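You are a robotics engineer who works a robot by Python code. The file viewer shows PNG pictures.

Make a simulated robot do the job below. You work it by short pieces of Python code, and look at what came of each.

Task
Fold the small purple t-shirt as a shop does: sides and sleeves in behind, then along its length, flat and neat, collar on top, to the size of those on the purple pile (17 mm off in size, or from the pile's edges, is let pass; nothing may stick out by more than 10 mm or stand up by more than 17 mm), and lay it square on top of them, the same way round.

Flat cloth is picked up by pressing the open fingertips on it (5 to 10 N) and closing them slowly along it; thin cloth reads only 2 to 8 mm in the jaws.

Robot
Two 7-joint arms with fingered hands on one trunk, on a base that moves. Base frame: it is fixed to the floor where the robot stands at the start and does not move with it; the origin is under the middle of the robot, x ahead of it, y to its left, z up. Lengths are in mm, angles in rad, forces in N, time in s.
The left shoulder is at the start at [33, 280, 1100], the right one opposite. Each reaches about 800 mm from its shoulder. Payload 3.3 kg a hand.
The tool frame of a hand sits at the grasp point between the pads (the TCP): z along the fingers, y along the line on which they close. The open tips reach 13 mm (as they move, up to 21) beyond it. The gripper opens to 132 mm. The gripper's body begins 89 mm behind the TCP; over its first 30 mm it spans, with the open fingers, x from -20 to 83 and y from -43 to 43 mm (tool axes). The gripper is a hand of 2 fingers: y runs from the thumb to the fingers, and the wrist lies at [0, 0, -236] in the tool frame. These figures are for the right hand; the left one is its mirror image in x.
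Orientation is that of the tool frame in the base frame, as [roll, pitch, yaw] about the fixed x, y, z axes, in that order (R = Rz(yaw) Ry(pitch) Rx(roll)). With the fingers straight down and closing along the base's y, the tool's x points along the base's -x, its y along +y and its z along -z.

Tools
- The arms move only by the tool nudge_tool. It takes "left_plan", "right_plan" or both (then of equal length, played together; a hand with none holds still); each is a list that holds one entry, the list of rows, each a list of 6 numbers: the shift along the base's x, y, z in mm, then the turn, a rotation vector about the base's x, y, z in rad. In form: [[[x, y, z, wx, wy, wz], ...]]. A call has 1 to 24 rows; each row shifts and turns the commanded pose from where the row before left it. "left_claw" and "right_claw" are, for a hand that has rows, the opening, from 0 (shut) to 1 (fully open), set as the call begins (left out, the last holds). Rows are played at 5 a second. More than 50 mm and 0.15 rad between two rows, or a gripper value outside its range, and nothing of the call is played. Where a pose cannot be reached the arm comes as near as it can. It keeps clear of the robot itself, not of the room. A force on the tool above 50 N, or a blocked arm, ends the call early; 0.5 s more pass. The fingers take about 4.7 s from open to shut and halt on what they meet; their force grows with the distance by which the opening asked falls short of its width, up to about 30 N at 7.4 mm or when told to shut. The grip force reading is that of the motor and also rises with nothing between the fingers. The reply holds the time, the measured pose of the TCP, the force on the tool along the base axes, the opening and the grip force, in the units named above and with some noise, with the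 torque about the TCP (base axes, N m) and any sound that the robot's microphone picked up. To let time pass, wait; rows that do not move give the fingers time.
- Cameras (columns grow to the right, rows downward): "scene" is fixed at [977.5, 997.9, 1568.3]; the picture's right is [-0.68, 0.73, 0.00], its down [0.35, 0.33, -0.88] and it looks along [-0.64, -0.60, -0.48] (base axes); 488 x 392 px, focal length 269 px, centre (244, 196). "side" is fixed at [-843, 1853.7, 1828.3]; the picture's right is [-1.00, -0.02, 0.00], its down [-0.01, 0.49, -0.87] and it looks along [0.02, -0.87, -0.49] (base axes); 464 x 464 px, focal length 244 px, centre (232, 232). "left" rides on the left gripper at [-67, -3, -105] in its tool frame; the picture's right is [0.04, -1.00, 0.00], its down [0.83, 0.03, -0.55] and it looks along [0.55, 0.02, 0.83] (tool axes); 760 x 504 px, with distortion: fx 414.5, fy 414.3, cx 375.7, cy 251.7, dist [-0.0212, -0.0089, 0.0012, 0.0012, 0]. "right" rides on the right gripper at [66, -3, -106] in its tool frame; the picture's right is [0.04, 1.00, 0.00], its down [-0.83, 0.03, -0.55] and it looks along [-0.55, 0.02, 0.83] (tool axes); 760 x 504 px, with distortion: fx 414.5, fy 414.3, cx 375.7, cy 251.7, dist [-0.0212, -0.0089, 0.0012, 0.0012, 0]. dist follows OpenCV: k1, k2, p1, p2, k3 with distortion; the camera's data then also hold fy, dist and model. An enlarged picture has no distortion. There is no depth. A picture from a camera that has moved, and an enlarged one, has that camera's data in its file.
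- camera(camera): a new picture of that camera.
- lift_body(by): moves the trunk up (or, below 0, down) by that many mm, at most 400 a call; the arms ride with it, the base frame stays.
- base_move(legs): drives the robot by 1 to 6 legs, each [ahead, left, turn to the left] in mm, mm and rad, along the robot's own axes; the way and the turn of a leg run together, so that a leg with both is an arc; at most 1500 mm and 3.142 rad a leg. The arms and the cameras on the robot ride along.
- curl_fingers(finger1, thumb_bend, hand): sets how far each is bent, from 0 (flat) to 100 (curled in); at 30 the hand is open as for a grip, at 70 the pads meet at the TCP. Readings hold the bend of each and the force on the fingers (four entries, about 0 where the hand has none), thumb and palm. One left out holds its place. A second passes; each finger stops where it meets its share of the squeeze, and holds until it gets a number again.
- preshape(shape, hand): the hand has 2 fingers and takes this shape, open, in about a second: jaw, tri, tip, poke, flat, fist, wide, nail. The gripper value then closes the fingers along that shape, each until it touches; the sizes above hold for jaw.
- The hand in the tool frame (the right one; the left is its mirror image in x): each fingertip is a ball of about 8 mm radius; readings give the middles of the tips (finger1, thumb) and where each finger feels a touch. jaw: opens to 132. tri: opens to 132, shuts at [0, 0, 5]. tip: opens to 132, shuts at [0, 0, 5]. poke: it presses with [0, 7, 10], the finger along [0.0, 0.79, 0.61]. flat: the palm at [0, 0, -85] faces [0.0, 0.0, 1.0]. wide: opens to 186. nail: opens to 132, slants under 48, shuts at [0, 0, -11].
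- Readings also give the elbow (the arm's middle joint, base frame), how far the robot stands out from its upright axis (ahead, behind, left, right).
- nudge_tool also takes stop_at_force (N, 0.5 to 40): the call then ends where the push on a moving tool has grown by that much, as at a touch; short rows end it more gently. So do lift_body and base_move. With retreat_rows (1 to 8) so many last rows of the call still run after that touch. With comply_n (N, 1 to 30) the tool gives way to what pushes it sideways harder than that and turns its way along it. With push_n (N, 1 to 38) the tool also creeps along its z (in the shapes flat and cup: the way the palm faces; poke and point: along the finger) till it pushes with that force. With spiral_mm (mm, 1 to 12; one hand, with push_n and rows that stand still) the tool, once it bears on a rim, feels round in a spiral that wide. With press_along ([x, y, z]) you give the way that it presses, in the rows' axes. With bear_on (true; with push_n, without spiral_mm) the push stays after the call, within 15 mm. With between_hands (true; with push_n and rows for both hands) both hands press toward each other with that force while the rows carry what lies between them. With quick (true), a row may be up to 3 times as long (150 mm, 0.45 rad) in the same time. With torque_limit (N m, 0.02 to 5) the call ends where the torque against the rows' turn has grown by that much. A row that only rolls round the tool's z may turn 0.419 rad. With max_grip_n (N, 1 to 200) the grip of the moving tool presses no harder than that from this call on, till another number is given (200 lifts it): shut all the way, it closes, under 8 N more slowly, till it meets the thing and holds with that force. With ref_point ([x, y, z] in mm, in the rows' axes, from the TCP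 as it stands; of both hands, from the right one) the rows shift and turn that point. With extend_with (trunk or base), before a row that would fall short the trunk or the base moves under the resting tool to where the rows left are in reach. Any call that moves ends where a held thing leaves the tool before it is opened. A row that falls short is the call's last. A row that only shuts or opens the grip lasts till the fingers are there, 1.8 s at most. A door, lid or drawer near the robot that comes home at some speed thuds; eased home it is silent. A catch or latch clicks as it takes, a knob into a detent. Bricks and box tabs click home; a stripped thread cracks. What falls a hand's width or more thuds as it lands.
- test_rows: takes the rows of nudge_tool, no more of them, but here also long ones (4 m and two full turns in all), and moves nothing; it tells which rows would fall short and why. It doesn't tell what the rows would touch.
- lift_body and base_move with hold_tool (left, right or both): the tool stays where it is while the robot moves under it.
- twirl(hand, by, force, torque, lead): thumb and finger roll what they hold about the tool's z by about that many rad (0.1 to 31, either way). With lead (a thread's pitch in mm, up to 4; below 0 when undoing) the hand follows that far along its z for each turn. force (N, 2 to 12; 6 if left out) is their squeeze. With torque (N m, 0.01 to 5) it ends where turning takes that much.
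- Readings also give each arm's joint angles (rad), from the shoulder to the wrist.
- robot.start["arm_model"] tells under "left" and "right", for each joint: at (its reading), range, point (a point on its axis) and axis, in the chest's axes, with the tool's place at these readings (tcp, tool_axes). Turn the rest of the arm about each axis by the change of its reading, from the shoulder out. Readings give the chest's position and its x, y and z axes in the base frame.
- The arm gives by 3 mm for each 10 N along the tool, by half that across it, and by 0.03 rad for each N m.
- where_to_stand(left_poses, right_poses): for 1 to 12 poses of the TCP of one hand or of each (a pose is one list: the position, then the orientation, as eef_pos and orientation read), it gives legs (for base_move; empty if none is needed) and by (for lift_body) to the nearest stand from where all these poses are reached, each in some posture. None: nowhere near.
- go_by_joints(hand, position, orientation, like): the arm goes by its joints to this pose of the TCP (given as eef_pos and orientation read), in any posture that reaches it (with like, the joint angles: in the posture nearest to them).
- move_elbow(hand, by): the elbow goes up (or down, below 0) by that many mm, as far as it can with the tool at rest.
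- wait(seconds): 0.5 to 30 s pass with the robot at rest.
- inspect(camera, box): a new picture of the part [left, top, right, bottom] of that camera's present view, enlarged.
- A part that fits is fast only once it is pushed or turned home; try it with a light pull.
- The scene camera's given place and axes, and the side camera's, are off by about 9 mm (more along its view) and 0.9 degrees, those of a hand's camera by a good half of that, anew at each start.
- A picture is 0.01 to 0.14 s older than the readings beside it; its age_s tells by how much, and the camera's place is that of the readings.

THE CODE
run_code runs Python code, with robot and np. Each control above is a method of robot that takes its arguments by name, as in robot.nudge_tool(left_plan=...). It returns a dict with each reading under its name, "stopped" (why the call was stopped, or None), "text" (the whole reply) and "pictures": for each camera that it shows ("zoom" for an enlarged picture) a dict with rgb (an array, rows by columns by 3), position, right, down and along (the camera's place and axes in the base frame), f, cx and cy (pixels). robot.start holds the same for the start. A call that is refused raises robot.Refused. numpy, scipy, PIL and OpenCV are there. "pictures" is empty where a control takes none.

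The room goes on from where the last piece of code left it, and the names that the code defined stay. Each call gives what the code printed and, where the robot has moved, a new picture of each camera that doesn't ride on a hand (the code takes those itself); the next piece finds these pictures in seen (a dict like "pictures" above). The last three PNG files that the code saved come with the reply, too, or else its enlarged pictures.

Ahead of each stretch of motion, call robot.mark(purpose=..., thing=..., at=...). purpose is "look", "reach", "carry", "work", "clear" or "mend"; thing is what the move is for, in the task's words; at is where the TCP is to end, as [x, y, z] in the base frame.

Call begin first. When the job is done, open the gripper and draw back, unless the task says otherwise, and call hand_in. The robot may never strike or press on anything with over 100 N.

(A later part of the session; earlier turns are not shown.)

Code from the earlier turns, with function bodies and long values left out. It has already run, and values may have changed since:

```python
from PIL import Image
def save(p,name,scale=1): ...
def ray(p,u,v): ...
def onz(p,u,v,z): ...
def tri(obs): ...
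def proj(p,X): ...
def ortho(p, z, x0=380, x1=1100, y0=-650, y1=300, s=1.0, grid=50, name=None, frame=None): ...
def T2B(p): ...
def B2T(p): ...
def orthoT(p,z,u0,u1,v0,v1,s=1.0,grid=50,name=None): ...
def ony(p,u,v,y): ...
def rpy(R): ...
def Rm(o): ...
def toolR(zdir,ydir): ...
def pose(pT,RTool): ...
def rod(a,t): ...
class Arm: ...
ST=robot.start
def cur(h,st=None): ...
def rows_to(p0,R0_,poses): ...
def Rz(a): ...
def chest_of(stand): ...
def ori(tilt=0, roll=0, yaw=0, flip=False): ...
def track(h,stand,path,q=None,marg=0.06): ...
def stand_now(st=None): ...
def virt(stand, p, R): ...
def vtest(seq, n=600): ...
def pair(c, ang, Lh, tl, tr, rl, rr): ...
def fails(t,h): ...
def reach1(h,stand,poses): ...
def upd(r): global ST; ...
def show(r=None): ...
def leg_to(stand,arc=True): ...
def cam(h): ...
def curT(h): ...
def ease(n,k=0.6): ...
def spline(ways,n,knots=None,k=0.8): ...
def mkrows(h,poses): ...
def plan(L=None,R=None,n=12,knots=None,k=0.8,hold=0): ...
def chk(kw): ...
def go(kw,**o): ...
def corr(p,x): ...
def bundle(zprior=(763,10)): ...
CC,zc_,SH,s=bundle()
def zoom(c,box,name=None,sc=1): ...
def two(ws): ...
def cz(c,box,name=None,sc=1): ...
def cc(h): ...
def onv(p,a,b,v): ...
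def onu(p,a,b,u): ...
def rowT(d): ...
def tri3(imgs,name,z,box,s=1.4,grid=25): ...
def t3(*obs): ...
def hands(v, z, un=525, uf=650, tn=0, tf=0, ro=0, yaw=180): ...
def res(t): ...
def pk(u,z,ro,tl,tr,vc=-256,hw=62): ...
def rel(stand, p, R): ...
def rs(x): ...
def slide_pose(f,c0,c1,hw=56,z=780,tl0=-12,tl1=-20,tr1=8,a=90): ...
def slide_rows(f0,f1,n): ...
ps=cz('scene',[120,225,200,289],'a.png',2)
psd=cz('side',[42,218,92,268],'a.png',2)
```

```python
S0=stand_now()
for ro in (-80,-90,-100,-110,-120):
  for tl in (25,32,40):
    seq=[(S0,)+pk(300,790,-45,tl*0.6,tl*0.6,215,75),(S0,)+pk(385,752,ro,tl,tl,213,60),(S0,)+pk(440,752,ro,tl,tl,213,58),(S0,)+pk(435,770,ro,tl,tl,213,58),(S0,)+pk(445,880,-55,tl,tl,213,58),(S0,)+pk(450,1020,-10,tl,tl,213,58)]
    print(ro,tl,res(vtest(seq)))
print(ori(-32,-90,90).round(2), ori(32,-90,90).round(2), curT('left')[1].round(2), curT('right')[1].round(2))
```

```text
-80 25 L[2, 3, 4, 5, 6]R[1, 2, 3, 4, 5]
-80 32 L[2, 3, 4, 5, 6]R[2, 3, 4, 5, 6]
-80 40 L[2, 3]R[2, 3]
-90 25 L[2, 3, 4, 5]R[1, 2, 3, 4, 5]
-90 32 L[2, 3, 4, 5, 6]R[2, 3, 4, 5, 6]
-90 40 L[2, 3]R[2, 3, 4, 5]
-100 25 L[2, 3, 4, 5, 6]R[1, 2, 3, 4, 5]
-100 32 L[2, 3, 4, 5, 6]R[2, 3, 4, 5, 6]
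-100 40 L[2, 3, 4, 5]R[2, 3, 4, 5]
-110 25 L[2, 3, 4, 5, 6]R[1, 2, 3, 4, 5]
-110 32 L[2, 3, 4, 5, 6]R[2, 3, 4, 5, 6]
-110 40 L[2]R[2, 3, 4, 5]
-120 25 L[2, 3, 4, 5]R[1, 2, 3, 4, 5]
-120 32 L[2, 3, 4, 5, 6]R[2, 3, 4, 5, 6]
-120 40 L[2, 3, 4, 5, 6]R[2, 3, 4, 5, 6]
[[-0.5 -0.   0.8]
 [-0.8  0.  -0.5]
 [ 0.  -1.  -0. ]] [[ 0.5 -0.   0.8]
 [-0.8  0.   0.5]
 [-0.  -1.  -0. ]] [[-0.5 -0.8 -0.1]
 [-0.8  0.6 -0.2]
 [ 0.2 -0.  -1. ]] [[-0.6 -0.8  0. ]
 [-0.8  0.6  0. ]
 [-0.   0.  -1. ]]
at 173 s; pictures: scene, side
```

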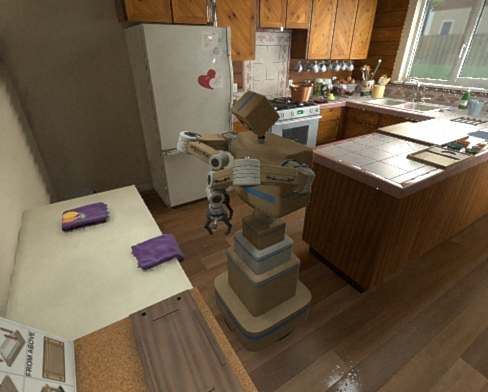

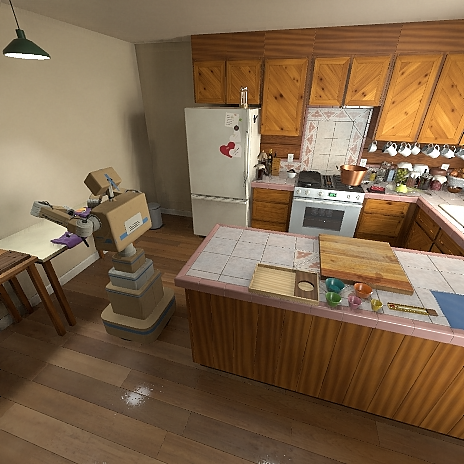

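```python
ro,tl=-85,32
seq=[(S0,)+pk(300,790,-45,tl*0.6,tl*0.6,215,75),(S0,)+pk(385,752,ro,tl,tl,213,60),(S0,)+pk(440,752,ro,tl,tl,213,58),(S0,)+pk(435,770,ro,tl,tl,213,58),(S0,)+pk(445,880,-55,tl,tl,213,58),(S0,)+pk(450,1020,-10,tl,tl,213,58)]
print(vtest(seq,1500))
am=robot.start['arm_model']
for h in am:
    print(h, am[h])
```

```text
left hand would fall short: row 2, 3, 4, 5, 6 (row 2: the arm would meet the robot's body; short by 88.0 mm and 0.698 rad; another posture of the arm reaches the last pose; with extend_with the robot looks for a place from which the rows are in reach)
right hand would fall short: row 2, 3, 4, 5, 6 (row 2: the arm would meet the robot's body; short by 91.0 mm and 0.716 rad; another posture of the arm reaches the last pose; with extend_with the robot looks for a place from which the rows are in reach)
left {'at': [2.38098, 0.09652, -2.21412, 1.28072, -1.29311, 0.86359, -2.08567], 'range': [[-1.15192, 2.96706], [-0.40143, 2.56563], [-2.56563, 2.56563], [0.03491, 2.51327], [-1.46608, 1.46608], [-2.00713, 2.00713], [-3.00197, 3.00197]], 'point': [[15.8, 214.5, 0.7], [15.8, 280.6, 0.7], [75.5, 289.0, 63.9], [228.6, 286.2, 201.3], [374.7, 149.6, 197.3], [424.5, 175.9, 154.5], [428.1, 175.8, 99.6]], 'axis': [[0.0, -1.0, 0.0003], [-0.727, 0.0003, 0.6866], [-0.6834, -0.0965, -0.7236], [0.542, 0.5969, -0.5915], [-0.515, -0.3204, -0.7951], [-0.49, 0.8711, -0.0336], [-0.0655, 0.0017, 0.9979]], 'slides': [False, False, False, False, False, False, False], 'tcp': [440.0, 175.5, -81.4], 'tool_axes': [[-0.9979, 0.0014, -0.0655], [0.0015, 1.0, -0.0016], [0.0655, -0.0017, -0.9979]]}
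right {'at': [2.81574, 0.32201, -2.19754, 1.71531, -1.33954, 1.05662, 1.14808], 'range': [[-1.15192, 2.96706], [-0.40143, 2.56563], [-2.56563, 2.56563], [0.03491, 2.51327], [-1.46608, 1.46608], [-2.00713, 2.00713], [-3.00197, 3.00197]], 'point': [[15.8, -213.8, 0.8], [15.8, -279.8, 0.9], [42.0, -307.5, 79.5], [121.3, -350.1, 264.5], [248.6, -196.3, 275.5], [307.1, -221.6, 244.6], [310.8, -221.5, 189.7]], 'axis': [[0.0, -1.0, 0.0003], [0.9486, -0.0001, -0.3166], [0.3003, -0.3161, 0.8999], [-0.7096, 0.5565, 0.4323], [0.3889, -0.2023, 0.8988], [0.4093, 0.912, 0.0281], [0.0673, 0.0005, -0.9977]], 'slides': [False, False, False, False, False, False, False], 'tcp': [323.0, -221.4, 8.8], 'tool_axes': [[-0.9977, 0.0, -0.0673], [0.0, 1.0, 0.0005], [0.0673, 0.0005, -0.9977]]}
at 173 s; pictures: scene, side
```

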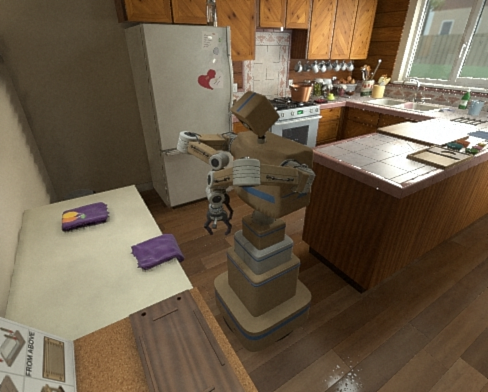

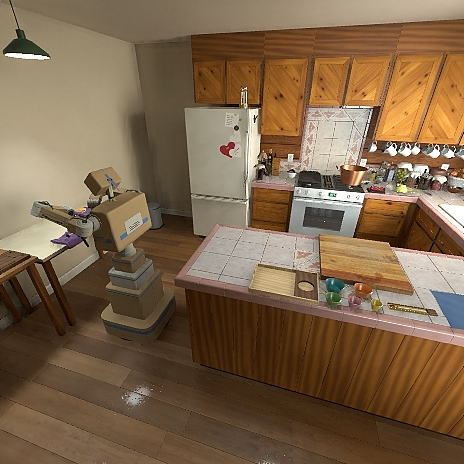

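```python
import itertools,time
t0=time.time()
for (u1,z1,hw1,r1) in [(400,860,80,-40),(400,860,140,-40),(350,800,160,-45),(420,830,110,-60)]:
  for ro,tl in [(-70,32),(-85,32),(-85,40),(-100,40)]:
    seq=[(S0,)+pk(u1,z1,r1,tl*0.8,tl*0.8,215,hw1),(S0,)+pk(395,755,ro,tl,tl,213,70),(S0,)+pk(440,752,ro,tl,tl,213,58),(S0,)+pk(435,770,ro,tl,tl,213,58),(S0,)+pk(445,880,-55,tl,tl,213,58),(S0,)+pk(450,1020,-10,tl,tl,213,58)]
    print((u1,z1,hw1,r1),ro,tl,res(vtest(seq)))
print(time.time()-t0)
```

```text
(400, 860, 80, -40) -70 32 ok
(400, 860, 80, -40) -85 32 ok
(400, 860, 80, -40) -85 40 ok
(400, 860, 80, -40) -100 40 ok
(400, 860, 140, -40) -70 32 ok
(400, 860, 140, -40) -85 32 ok
(400, 860, 140, -40) -85 40 ok
(400, 860, 140, -40) -100 40 ok
(350, 800, 160, -45) -70 32 ok
(350, 800, 160, -45) -85 32 ok
(350, 800, 160, -45) -85 40 ok
(350, 800, 160, -45) -100 40 ok
(420, 830, 110, -60) -70 32 ok
(420, 830, 110, -60) -85 32 ok
(420, 830, 110, -60) -85 40 ok
(420, 830, 110, -60) -100 40 ok
1.8084032535552979
at 173 s; pictures: scene, side
```

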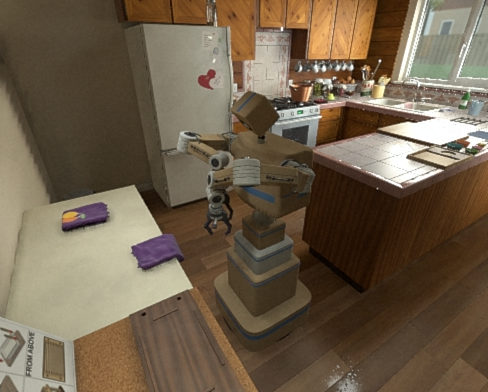

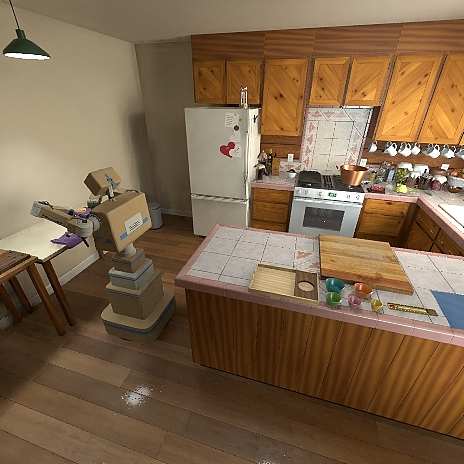

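```python
for ro in (-90,-100,-110,-120,-130):
  out=[]
  for tl in (24,28,32,36,40):
    seq=[(S0,)+pk(350,800,-45,tl*0.8,tl*0.8,215,135),(S0,)+pk(392,745,ro,tl,tl,213,72),(S0,)+pk(440,752,ro,tl,tl,213,58),(S0,)+pk(430,770,ro+10,tl,tl,213,58),(S0,)+pk(445,880,-55,tl,tl,213,58),(S0,)+pk(450,1020,-10,tl,tl,213,58)]
    out.append((tl,res(vtest(seq))))
  print(ro,out)
```

```text
-90 [(24, 'L[2]'), (28, 'ok'), (32, 'ok'), (36, 'ok'), (40, 'ok')]
-100 [(24, 'L[2]R[2]'), (28, 'ok'), (32, 'ok'), (36, 'ok'), (40, 'ok')]
-110 [(24, 'ok'), (28, 'ok'), (32, 'ok'), (36, 'ok'), (40, 'ok')]
-120 [(24, 'L[2, 3, 6]R[6]'), (28, 'L[3]R[3]'), (32, 'L[3]'), (36, 'ok'), (40, 'ok')]
-130 [(24, 'L[2, 3, 4, 6]R[2, 3, 4]'), (28, 'L[2, 3, 4]R[2, 3, 4]'), (32, 'L[2, 3]R[3]'), (36, 'L[3]R[3]'), (40, 'L[3]R[3]')]
at 173 s; pictures: scene, side
```

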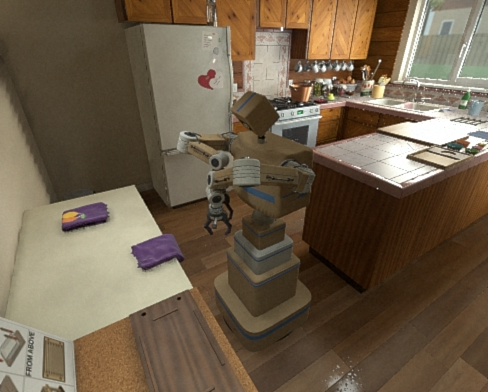

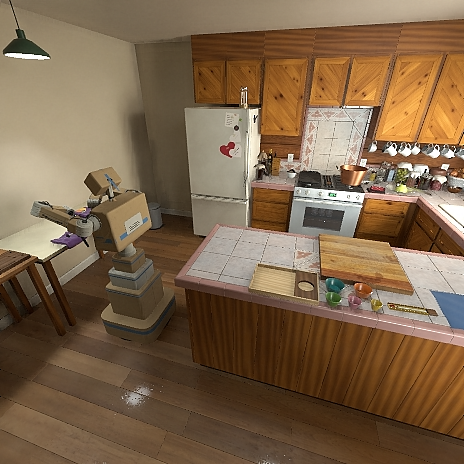

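```python
w=[pk(350,805,-45,26,26,215,130),pk(390,748,-108,32,32,213,74)]
kw=plan(**two(w),n=22,knots=[0,0.5,1],k=0.5)
robot.mark(purpose='reach',thing='fold end of the small purple t-shirt',at=T2B(w[-1][0][0]).tolist())
r=go(kw,left_claw=0.55,right_claw=0.55)
if r:
    pl=cc('left'); save(pl,'b.png'); pr=cc('right'); save(pr,'c.png')
```

```text
left_plan max step 12.7 0.114
right_plan max step 22.5 0.123
every row is in reach
t 178.4 stopped None stand [-64.1 220.1  -0.1   0. ] chest [9.1, 224.8, 1099.7]
  left T [389.3 286.8 748.4] zdir [ 0.8 -0.5  0.3] F [-3.2 -2.   3. ] gap 72.2 gf 0.0 tips [[-0.3, 44.1, 5.6], [0.2, -45.1, 5.3]] ff [0.0, 0.0, 0.0, 0.1, 0.0, 0.0]
  right T [389.3 139.3 747.8] zdir [0.8 0.5 0.3] F [ 0.   0.7 -0.3] gap 72.8 gf 0.1 tips [[-0.3, 44.4, 5.3], [-0.5, -44.8, 4.7]] ff [0.1, 0.0, 0.1, 0.0, 0.0, 0.0]
at 178 s; pictures: scene, side, b.png, c.png
```

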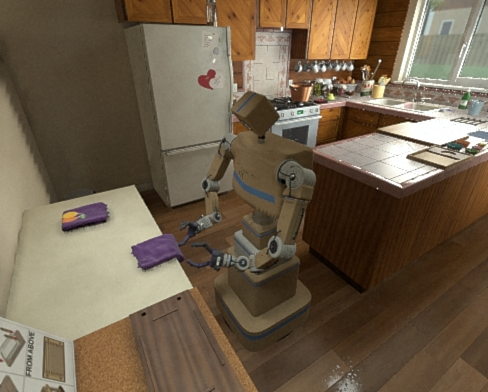

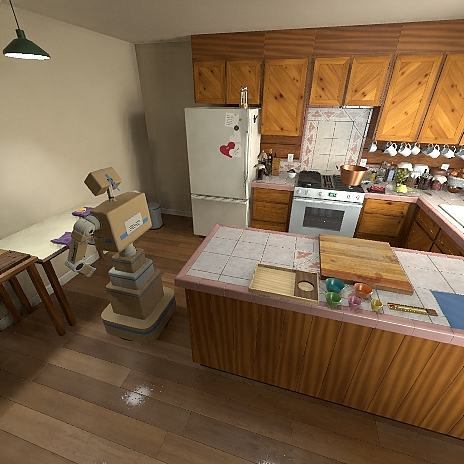

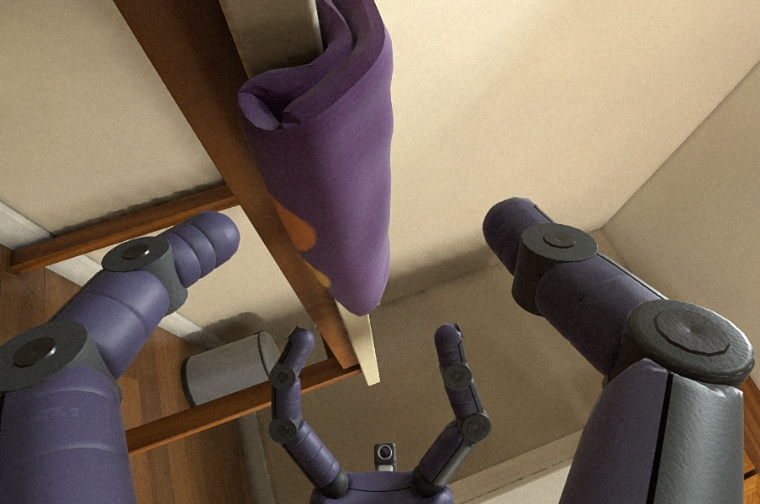

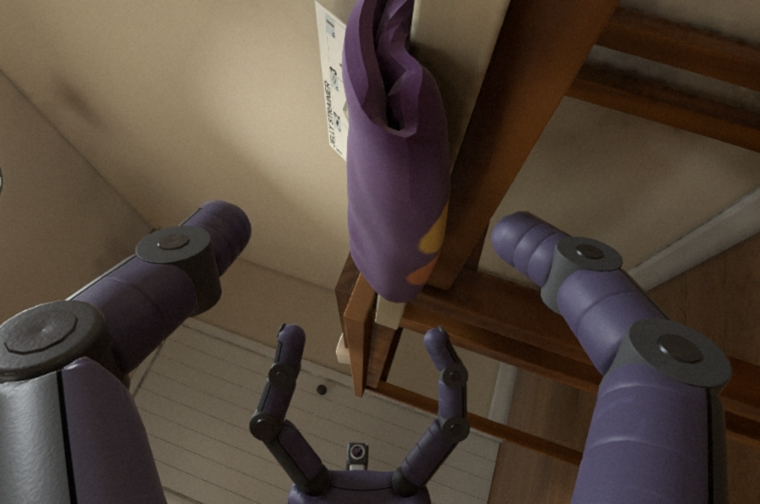

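```python
import cv2
from PIL import ImageDraw
def prof(p,v,u0=380,u1=500,z0=700,z1=810,s=6,name=None,grid=10):
    us=np.arange(u0,u1,1/s); zs=np.arange(z1,z0,-1/s)
    UU,ZZ=np.meshgrid(us,zs)
    X=T2B(np.stack([UU.ravel(),np.full(UU.size,v),ZZ.ravel()],1))
    px=proj(p,X).reshape(UU.shape+(2,)).astype(np.float32)
    im=cv2.remap(np.asarray(p['rgb']).astype(np.uint8),px[...,0],px[...,1],cv2.INTER_CUBIC)
    im=Image.fromarray(np.clip(im.astype(float)*1.3,0,255).astype(np.uint8)); d=ImageDraw.Draw(im)
    for u in range(int(np.ceil(u0/grid))*grid,u1,grid):
        d.line([((u-u0)*s,0),((u-u0)*s,im.height)],fill=(0,255,255) if u%(5*grid)==0 else (90,160,160)); d.text(((u-u0)*s+2,2),str(u),fill=(255,255,0))
    for z in range(int(np.ceil(z0/grid))*grid,z1,grid):
        d.line([(0,(z1-z)*s),(im.width,(z1-z)*s)],fill=(0,255,255) if z%(5*grid)==0 else (90,160,160)); d.text((2,(z1-z)*s+2),str(z),fill=(255,255,0))
    if name: im.save(name)
    return im
prof(pl,298,name='a.png'); prof(pr,122,name='b.png')
pp=cz('scene',[56,196,116,236])
orthoT(pp,798,630,900,-360,-140,3,50,'c.png')
print(pl['position'],B2T(pl['position']),B2T(pr['position']))
```

```text
[430.1 294.  738.2] [339.4 395.3 738.2] [336.3  28.8 734.5]
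at 178 s; pictures: a.png, b.png, c.png
```

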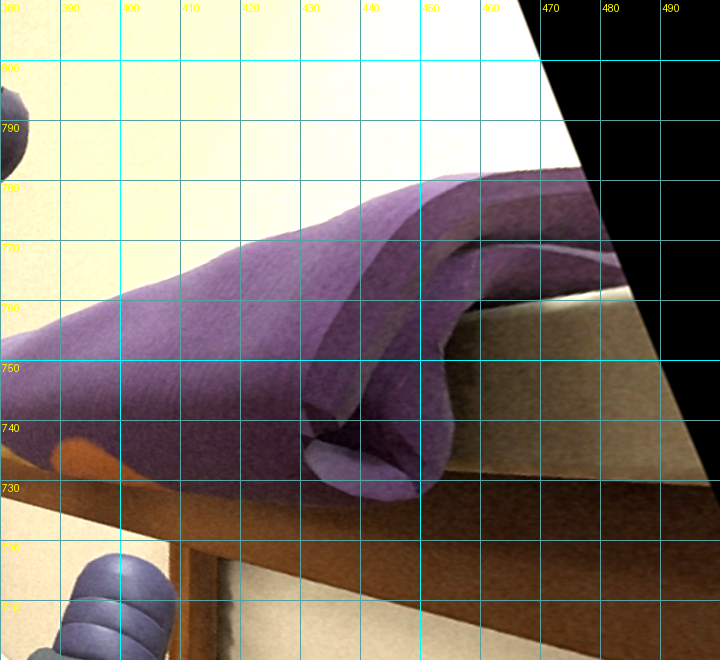

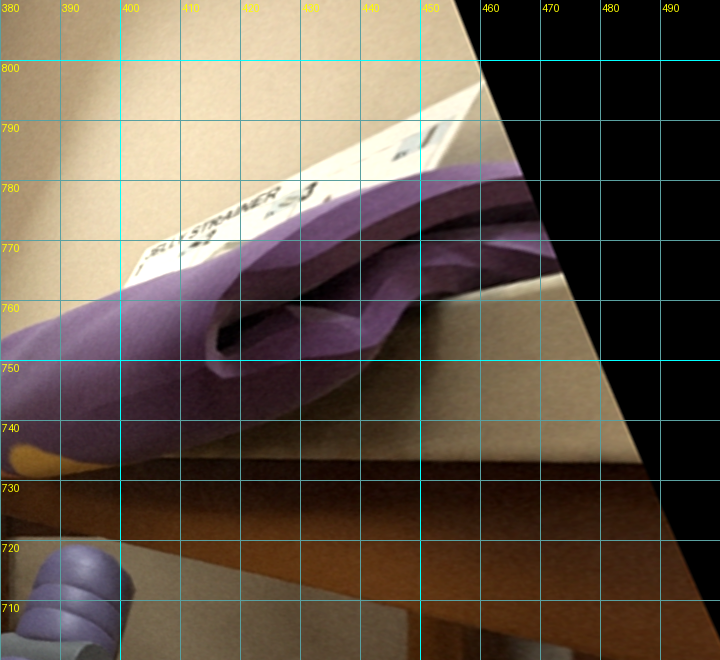

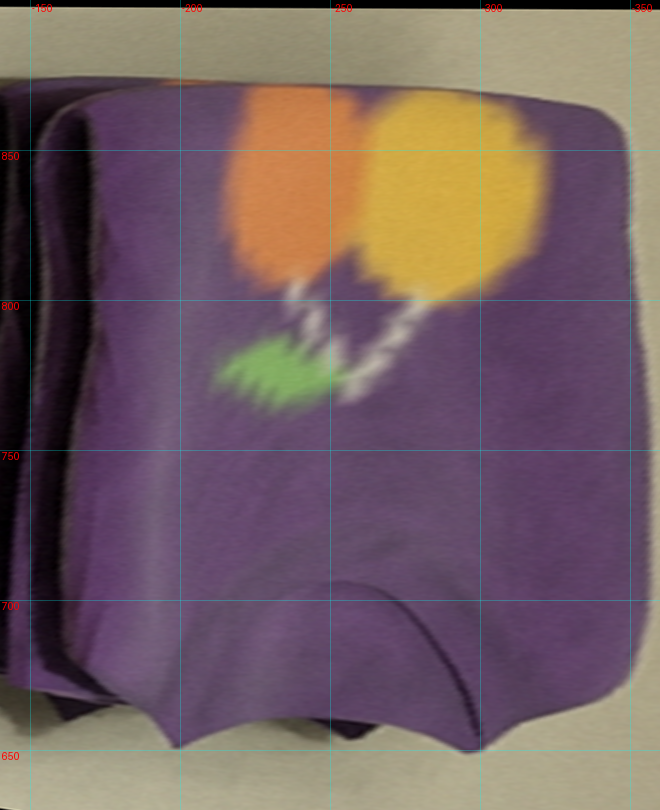

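```python
zl=cz('left',[230,130,430,330],'a.png',1); zr=cz('right',[310,130,510,330],'b.png',1)
print(zl['rgb'].shape)
print('orange',t3((pl,310,236),(pr,408,279)))
print('yellow',t3((pl,326,281),(pr,420,245)))
ps=cz('scene',[120,225,200,289],'c.png',2)
```

```text
(505, 760, 3)
orange (array([421.6, 243.2, 735.6]), [1.6, 1.6])
yellow (array([419.8, 195. , 735. ]), [1.4, 1.4])
at 178 s; pictures: a.png, b.png, c.png
```

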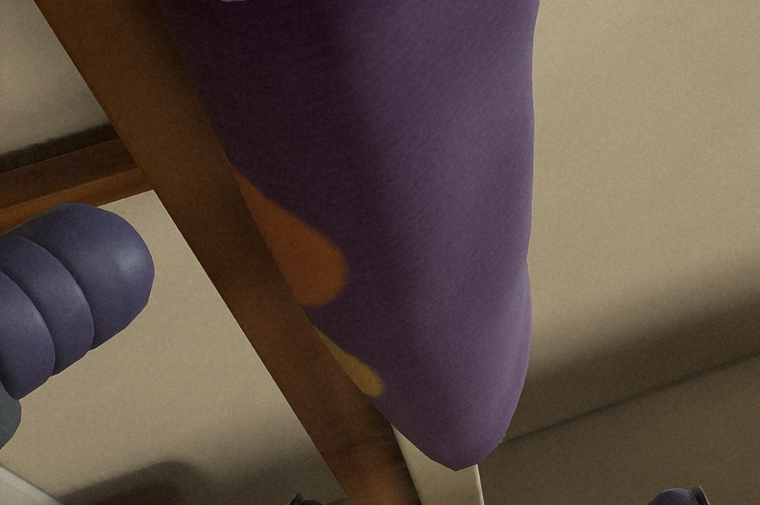

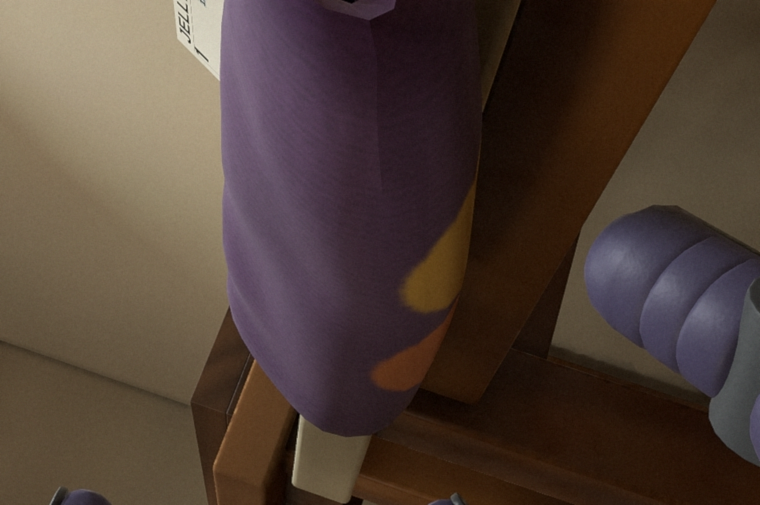

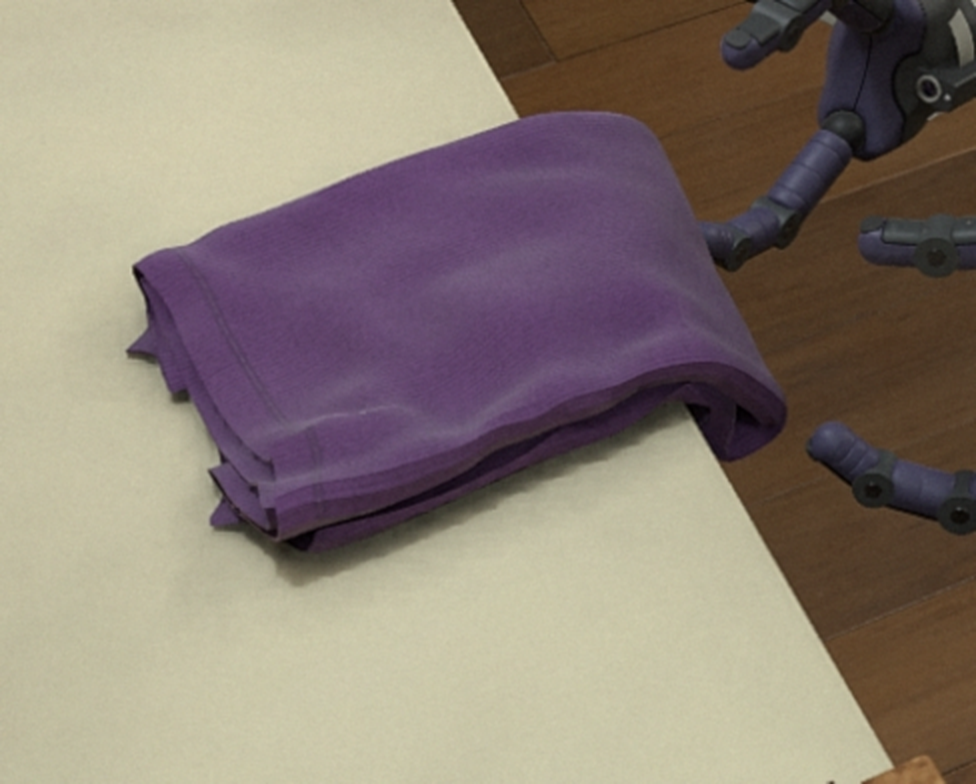

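```python
for n,(x,y,z) in dict(hemR=(135,268,783),hemR2=(150,322,775),hemM=(205,400,785),hemL=(274,462,792),hemL2=(276,505,786),colR=(127,352,763),colL=(210,520,763),colLb=(210,470,772),colRb=(175,398,768),shL=(308,550,763)).items():
    print(n,B2T(onz(ps,x/2,y/2,z)).round(0))
orthoT(ps,780,400,650,100,330,3,50,'a.png')
# silhouettes of the loop, cut with the planes of the two grips
prof(pl,272,name='b.png'); prof(pr,152,name='c.png')
```

```text
hemR [614. 134. 783.]
hemR2 [615. 158. 775.]
hemM [609. 225. 785.]
hemL [596. 278. 792.]
hemL2 [600. 292. 786.]
colR [625. 155. 763.]
colL [619. 261. 763.]
colLb [614. 246. 772.]
colRb [616. 197. 768.]
shL [594. 293. 763.]
at 178 s; pictures: a.png, b.png, c.png
```

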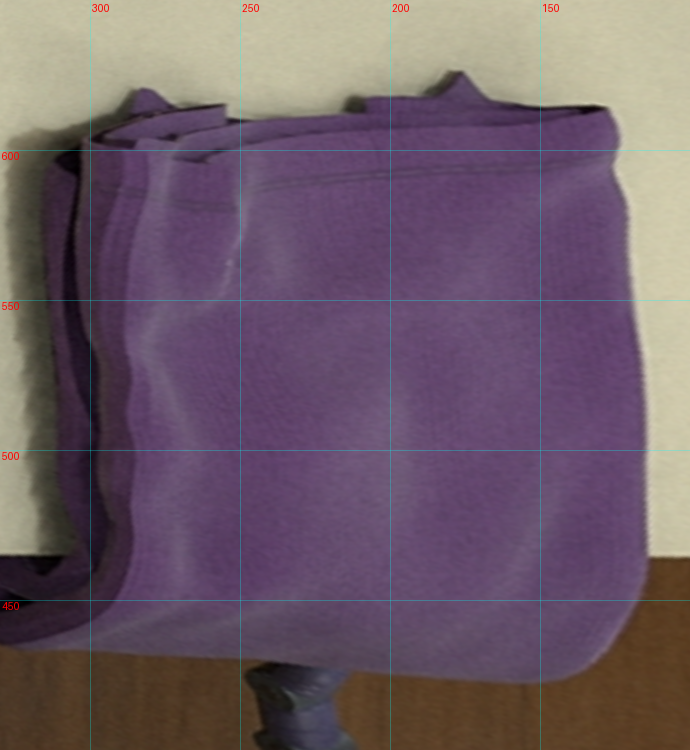

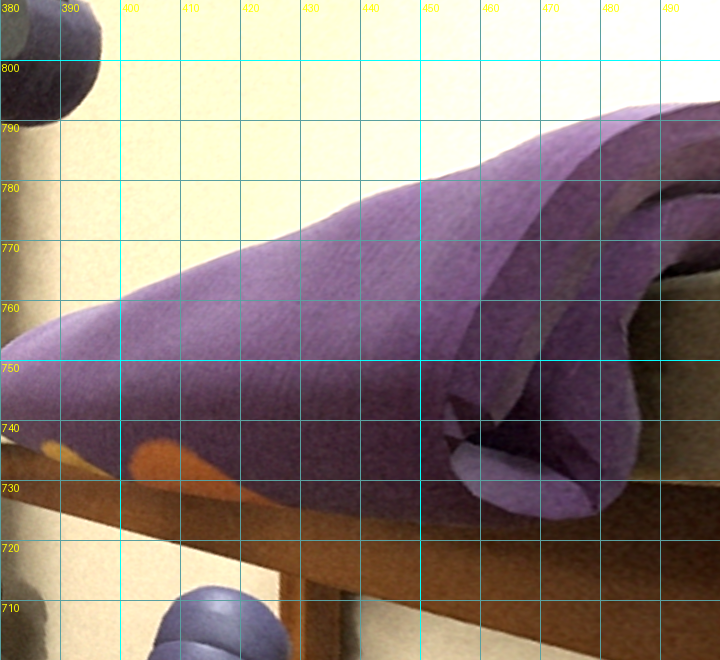

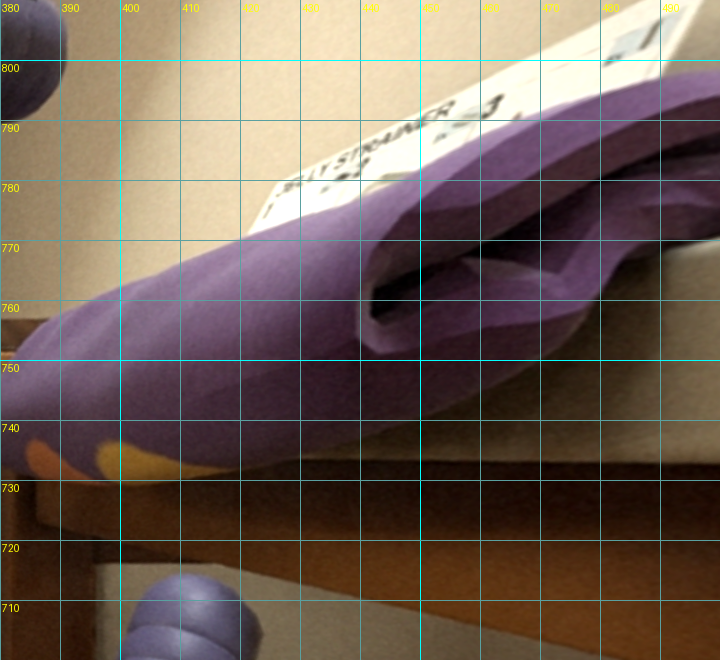

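```python
gL=([434,270,743],ori(-32,-110,90)); gR=([432,145,753],ori(32,-102,90))
kw=plan(L=[([412,277,742],ori(-32,-110,90)),gL],R=[([411,141,749],ori(32,-104,90)),gR],n=7,k=0.6)
robot.mark(purpose='reach',thing='fold end of the small purple t-shirt',at=T2B(gL[0]).tolist())
r=go(kw,left_claw=0.47,right_claw=0.47)
if r:
    pl=cc('left'); save(pl,'b.png'); pr=cc('right'); save(pr,'c.png'); ps=cz('scene',[140,225,220,289],'a.png',2)
```

```text
left_plan max step 9.1 0.014
right_plan max step 8.2 0.023
every row is in reach
t 180.7 stopped None stand [-64.  220.   -0.1   0. ] chest [9.4, 224.5, 1099.7]
  left T [433.7 270.  742.8] zdir [ 0.8 -0.5  0.3] F [-3.2 -2.   3.2] gap 62.0 gf 0.0 tips [[0.2, 39.3, 5.1], [0.5, -39.0, 4.8]] ff [0.0, 0.0, 0.1, 0.0, 0.0, 0.0]
  right T [432.  144.2 752.9] zdir [0.8 0.5 0.2] F [-0.   0.4 -0.3] gap 61.7 gf 0.0 tips [[0.2, 38.1, 5.1], [-0.3, -39.8, 4.9]] ff [0.0, 0.0, 0.0, 0.0, 0.1, 0.0]
at 181 s; pictures: scene, side, b.png, c.png, a.png
```

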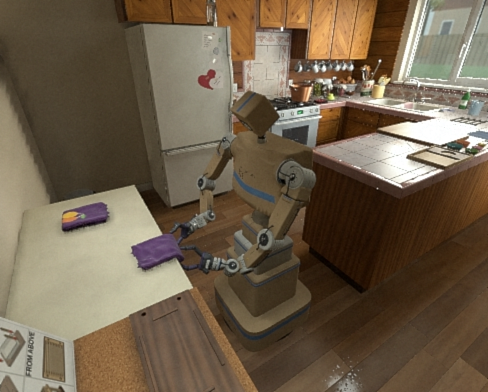

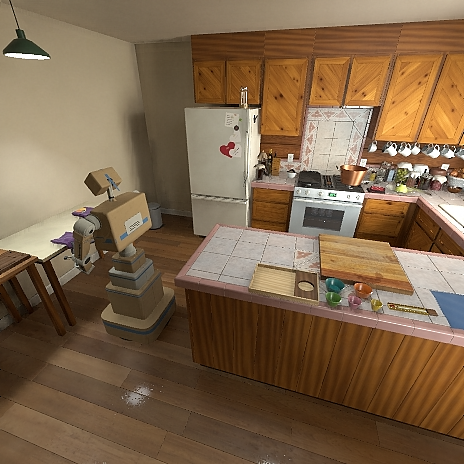

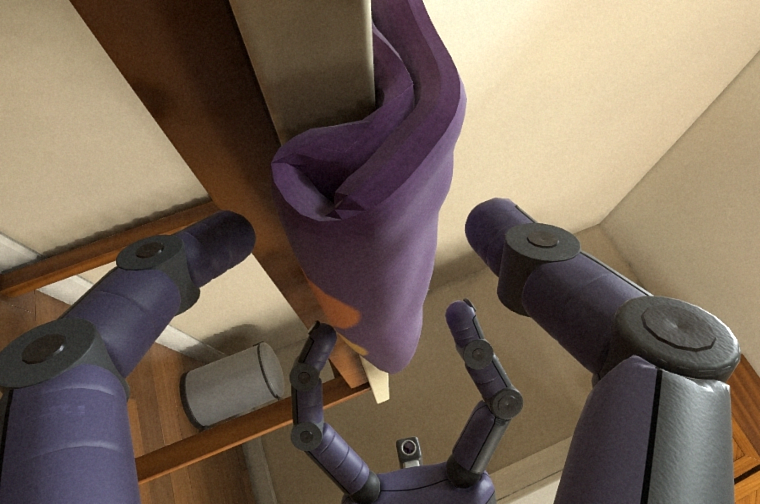

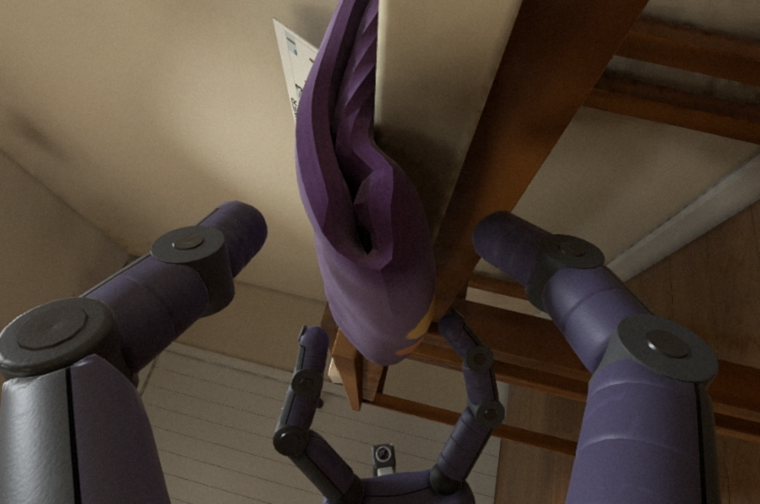

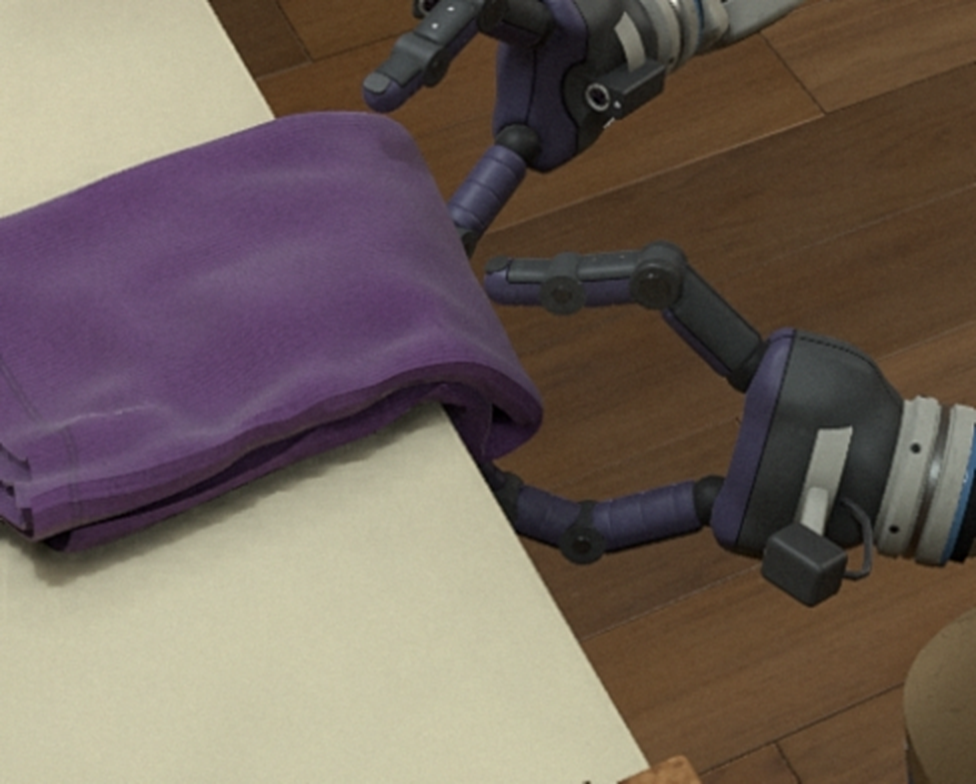

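```python
L=[([434.5,270,749],ori(-32,-108,90)),([430,270,767],ori(-32,-101,90)),([425,270,780],ori(-32,-95,90))]
R=[([432,145,758],ori(32,-101,90)),([429.5,145,770.5],ori(32,-98,90)),([425,145,780],ori(32,-95,90))]
kw=plan(L=L,R=R,n=9,knots=[0,0.3,0.68,1],k=0.5)
robot.mark(purpose='reach',thing='fold end of the small purple t-shirt',at=T2B(L[-1][0]).tolist())
r=go(kw,left_claw=0.335,right_claw=0.335)
if r:
    pl=cc('left'); save(pl,'b.png'); pr=cc('right'); save(pr,'c.png'); ps=cz('scene',[120,225,200,289],'a.png',2)
```

```text
left_plan max step 7.8 0.051
right_plan max step 5.2 0.021
every row is in reach
t 183.0 stopped None stand [-64.1 220.1  -0.1   0. ] chest [9.6, 224.7, 1099.4]
  left T [423.9 270.  780.5] zdir [ 0.8 -0.5  0.1] F [-2.7 -1.4  2.7] gap 44.3 gf 0.0 tips [[-0.2, 29.8, 5.4], [-0.1, -31.0, 4.4]] ff [0.0, 0.0, 0.0, 0.1, 0.0, 0.0]
  right T [425.4 145.5 780.2] zdir [0.8 0.5 0.1] F [ 0.1  0.3 -0.3] gap 45.0 gf 0.0 tips [[0.3, 30.3, 5.0], [0.0, -31.8, 5.6]] ff [0.0, 0.0, 0.1, 0.1, 0.0, 0.1]
at 183 s; pictures: scene, side, b.png, c.png, a.png
```

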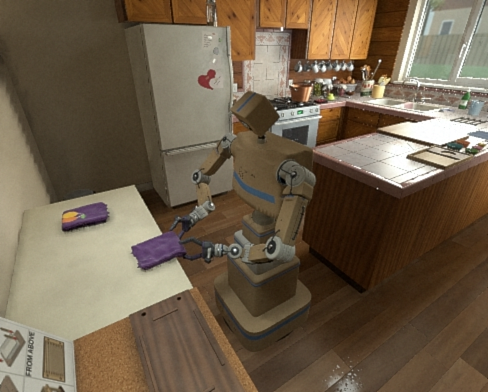

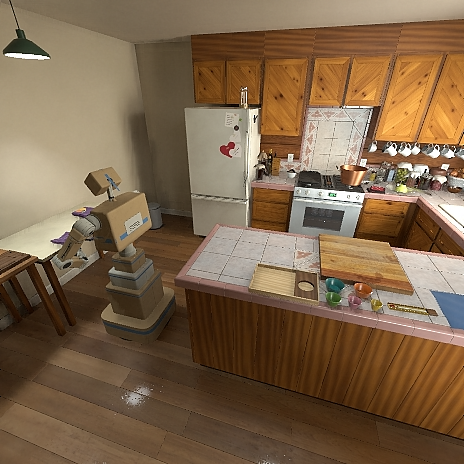

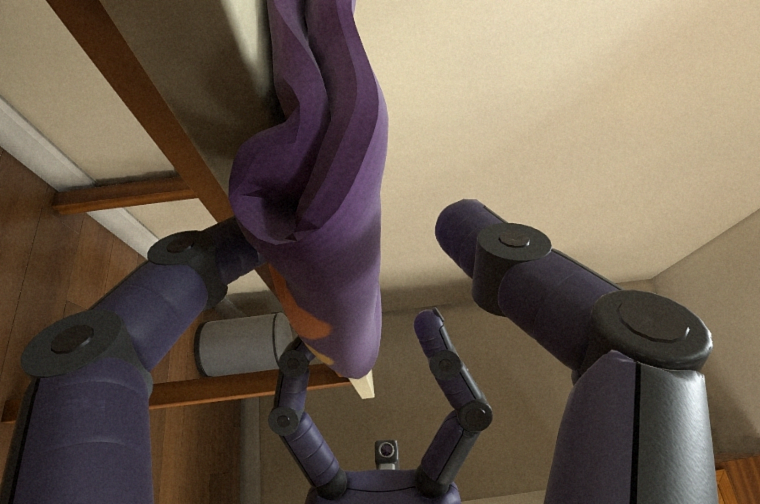

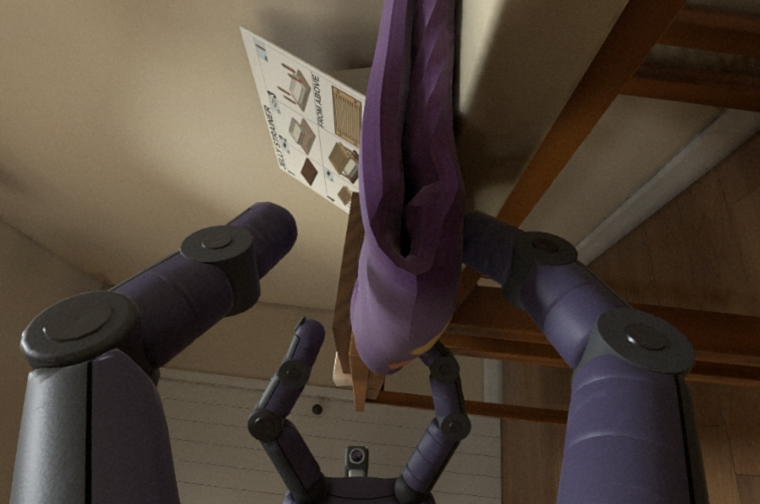

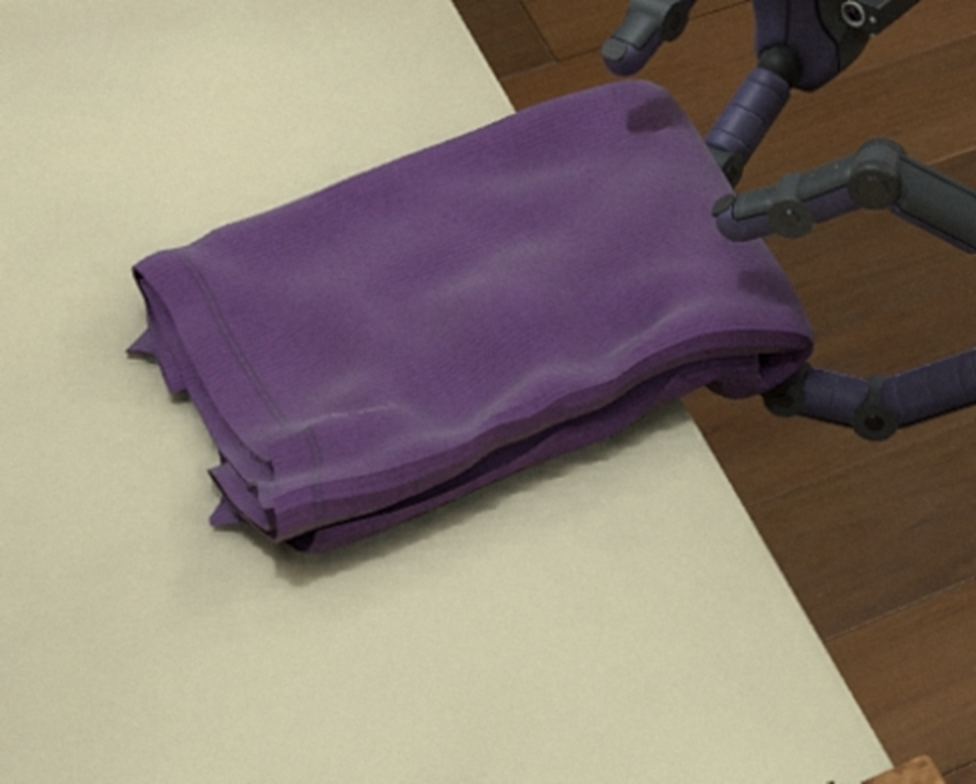

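```python
prof(pl,297,name='a.png'); prof(pr,119,name='b.png')
print('orange',t3((pl,329,333),(pr,393,369)))
print('yellow',t3((pl,331,364),(pr,414,351)))
zl=cz('left',[210,150,440,400],'c.png',1)
for h in('left','right'):
    p,R=curT(h); print(h,[ (p+R@np.array(t)).round(1) for t in ST[h+'_fingertips']])
```

```text
orange (array([405.4, 247.1, 766.7]), [0.6, 0.6])
yellow (array([404.5, 196.8, 761.7]), [0.2, 0.2])
left [array([431.2, 267.3, 751.2]), array([424.8, 267.8, 811.7])]
right [array([432.4, 147.8, 750.4]), array([427.5, 148.5, 812.3])]
at 183 s; pictures: a.png, b.png, c.png
```

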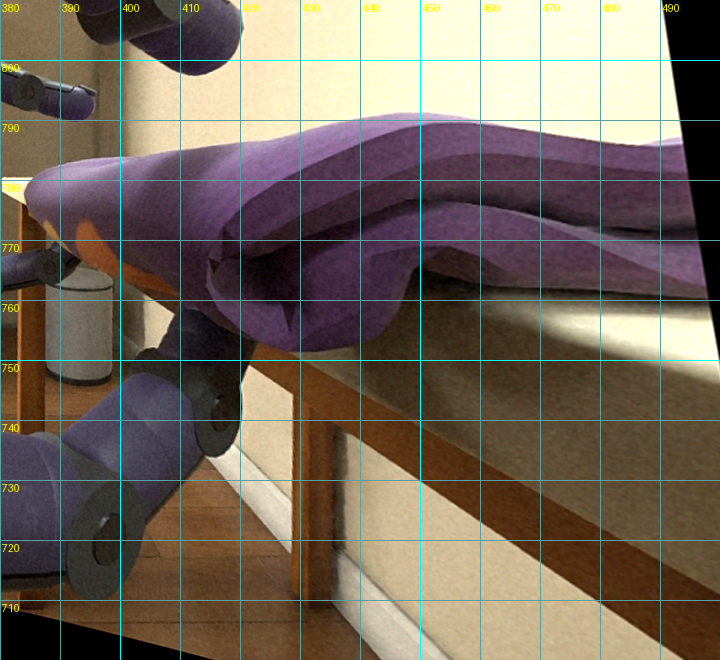

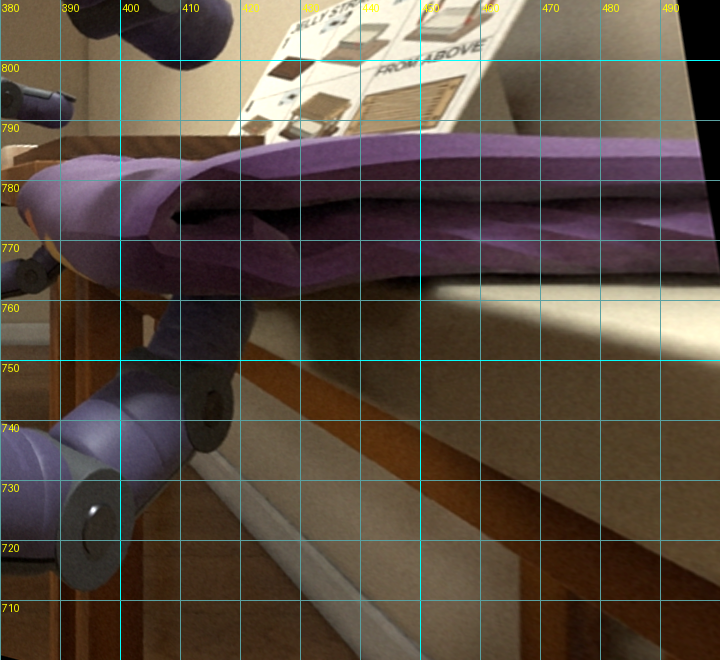

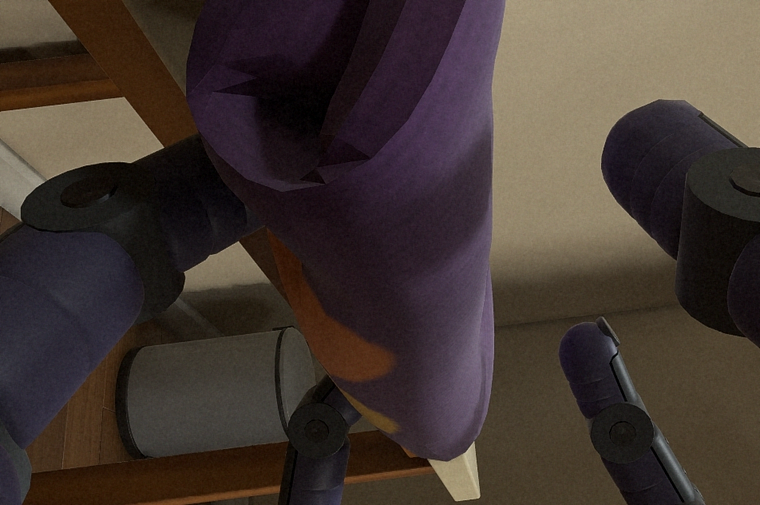

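```python
L=[([424.5,270,778],ori(-32,-94,90)),([423,270,777],ori(-32,-92,90))]
R=[([426,145,773],ori(32,-92,90)),([425,145,775],ori(32,-92,90))]
kw=plan(L=L,R=R,n=8,knots=[0,0.4,1],k=0.3,hold=4)
robot.mark(purpose='reach',thing='fold end of the small purple t-shirt',at=T2B(L[-1][0]).tolist())
r=go(kw,left_claw=0.0,right_claw=0.0,max_grip_n=20)
if r:
    pl=cc('left'); save(pl,'b.png'); pr=cc('right'); save(pr,'c.png'); ps=cz('scene',[120,225,200,289],'a.png',2)
```

```text
left_plan max step 0.9 0.008
right_plan max step 2.7 0.019
every row is in reach
t 185.4 stopped None stand [-64.1 220.1  -0.1   0. ] chest [9.6, 224.6, 1099.4]
  left T [424.3 269.9 777.2] zdir [ 0.8 -0.5  0. ] F [-2.7 -1.   2.6] gap 0.0 gf 19.7 tips [[0.1, 9.2, 7.7], [-1.2, -9.9, 5.8]] ff [0.0, 0.0, 0.1, 0.1, 0.0, 0.1]
  right T [425.4 144.6 774.8] zdir [0.8 0.5 0. ] F [ 0.   0.3 -0.3] gap 3.1 gf 20.7 tips [[-0.3, 14.4, 4.7], [-0.1, -4.3, 5.4]] ff [0.1, 0.0, 0.0, 0.1, 0.1, 0.0]
at 186 s; pictures: scene, side, b.png, c.png, a.png
```

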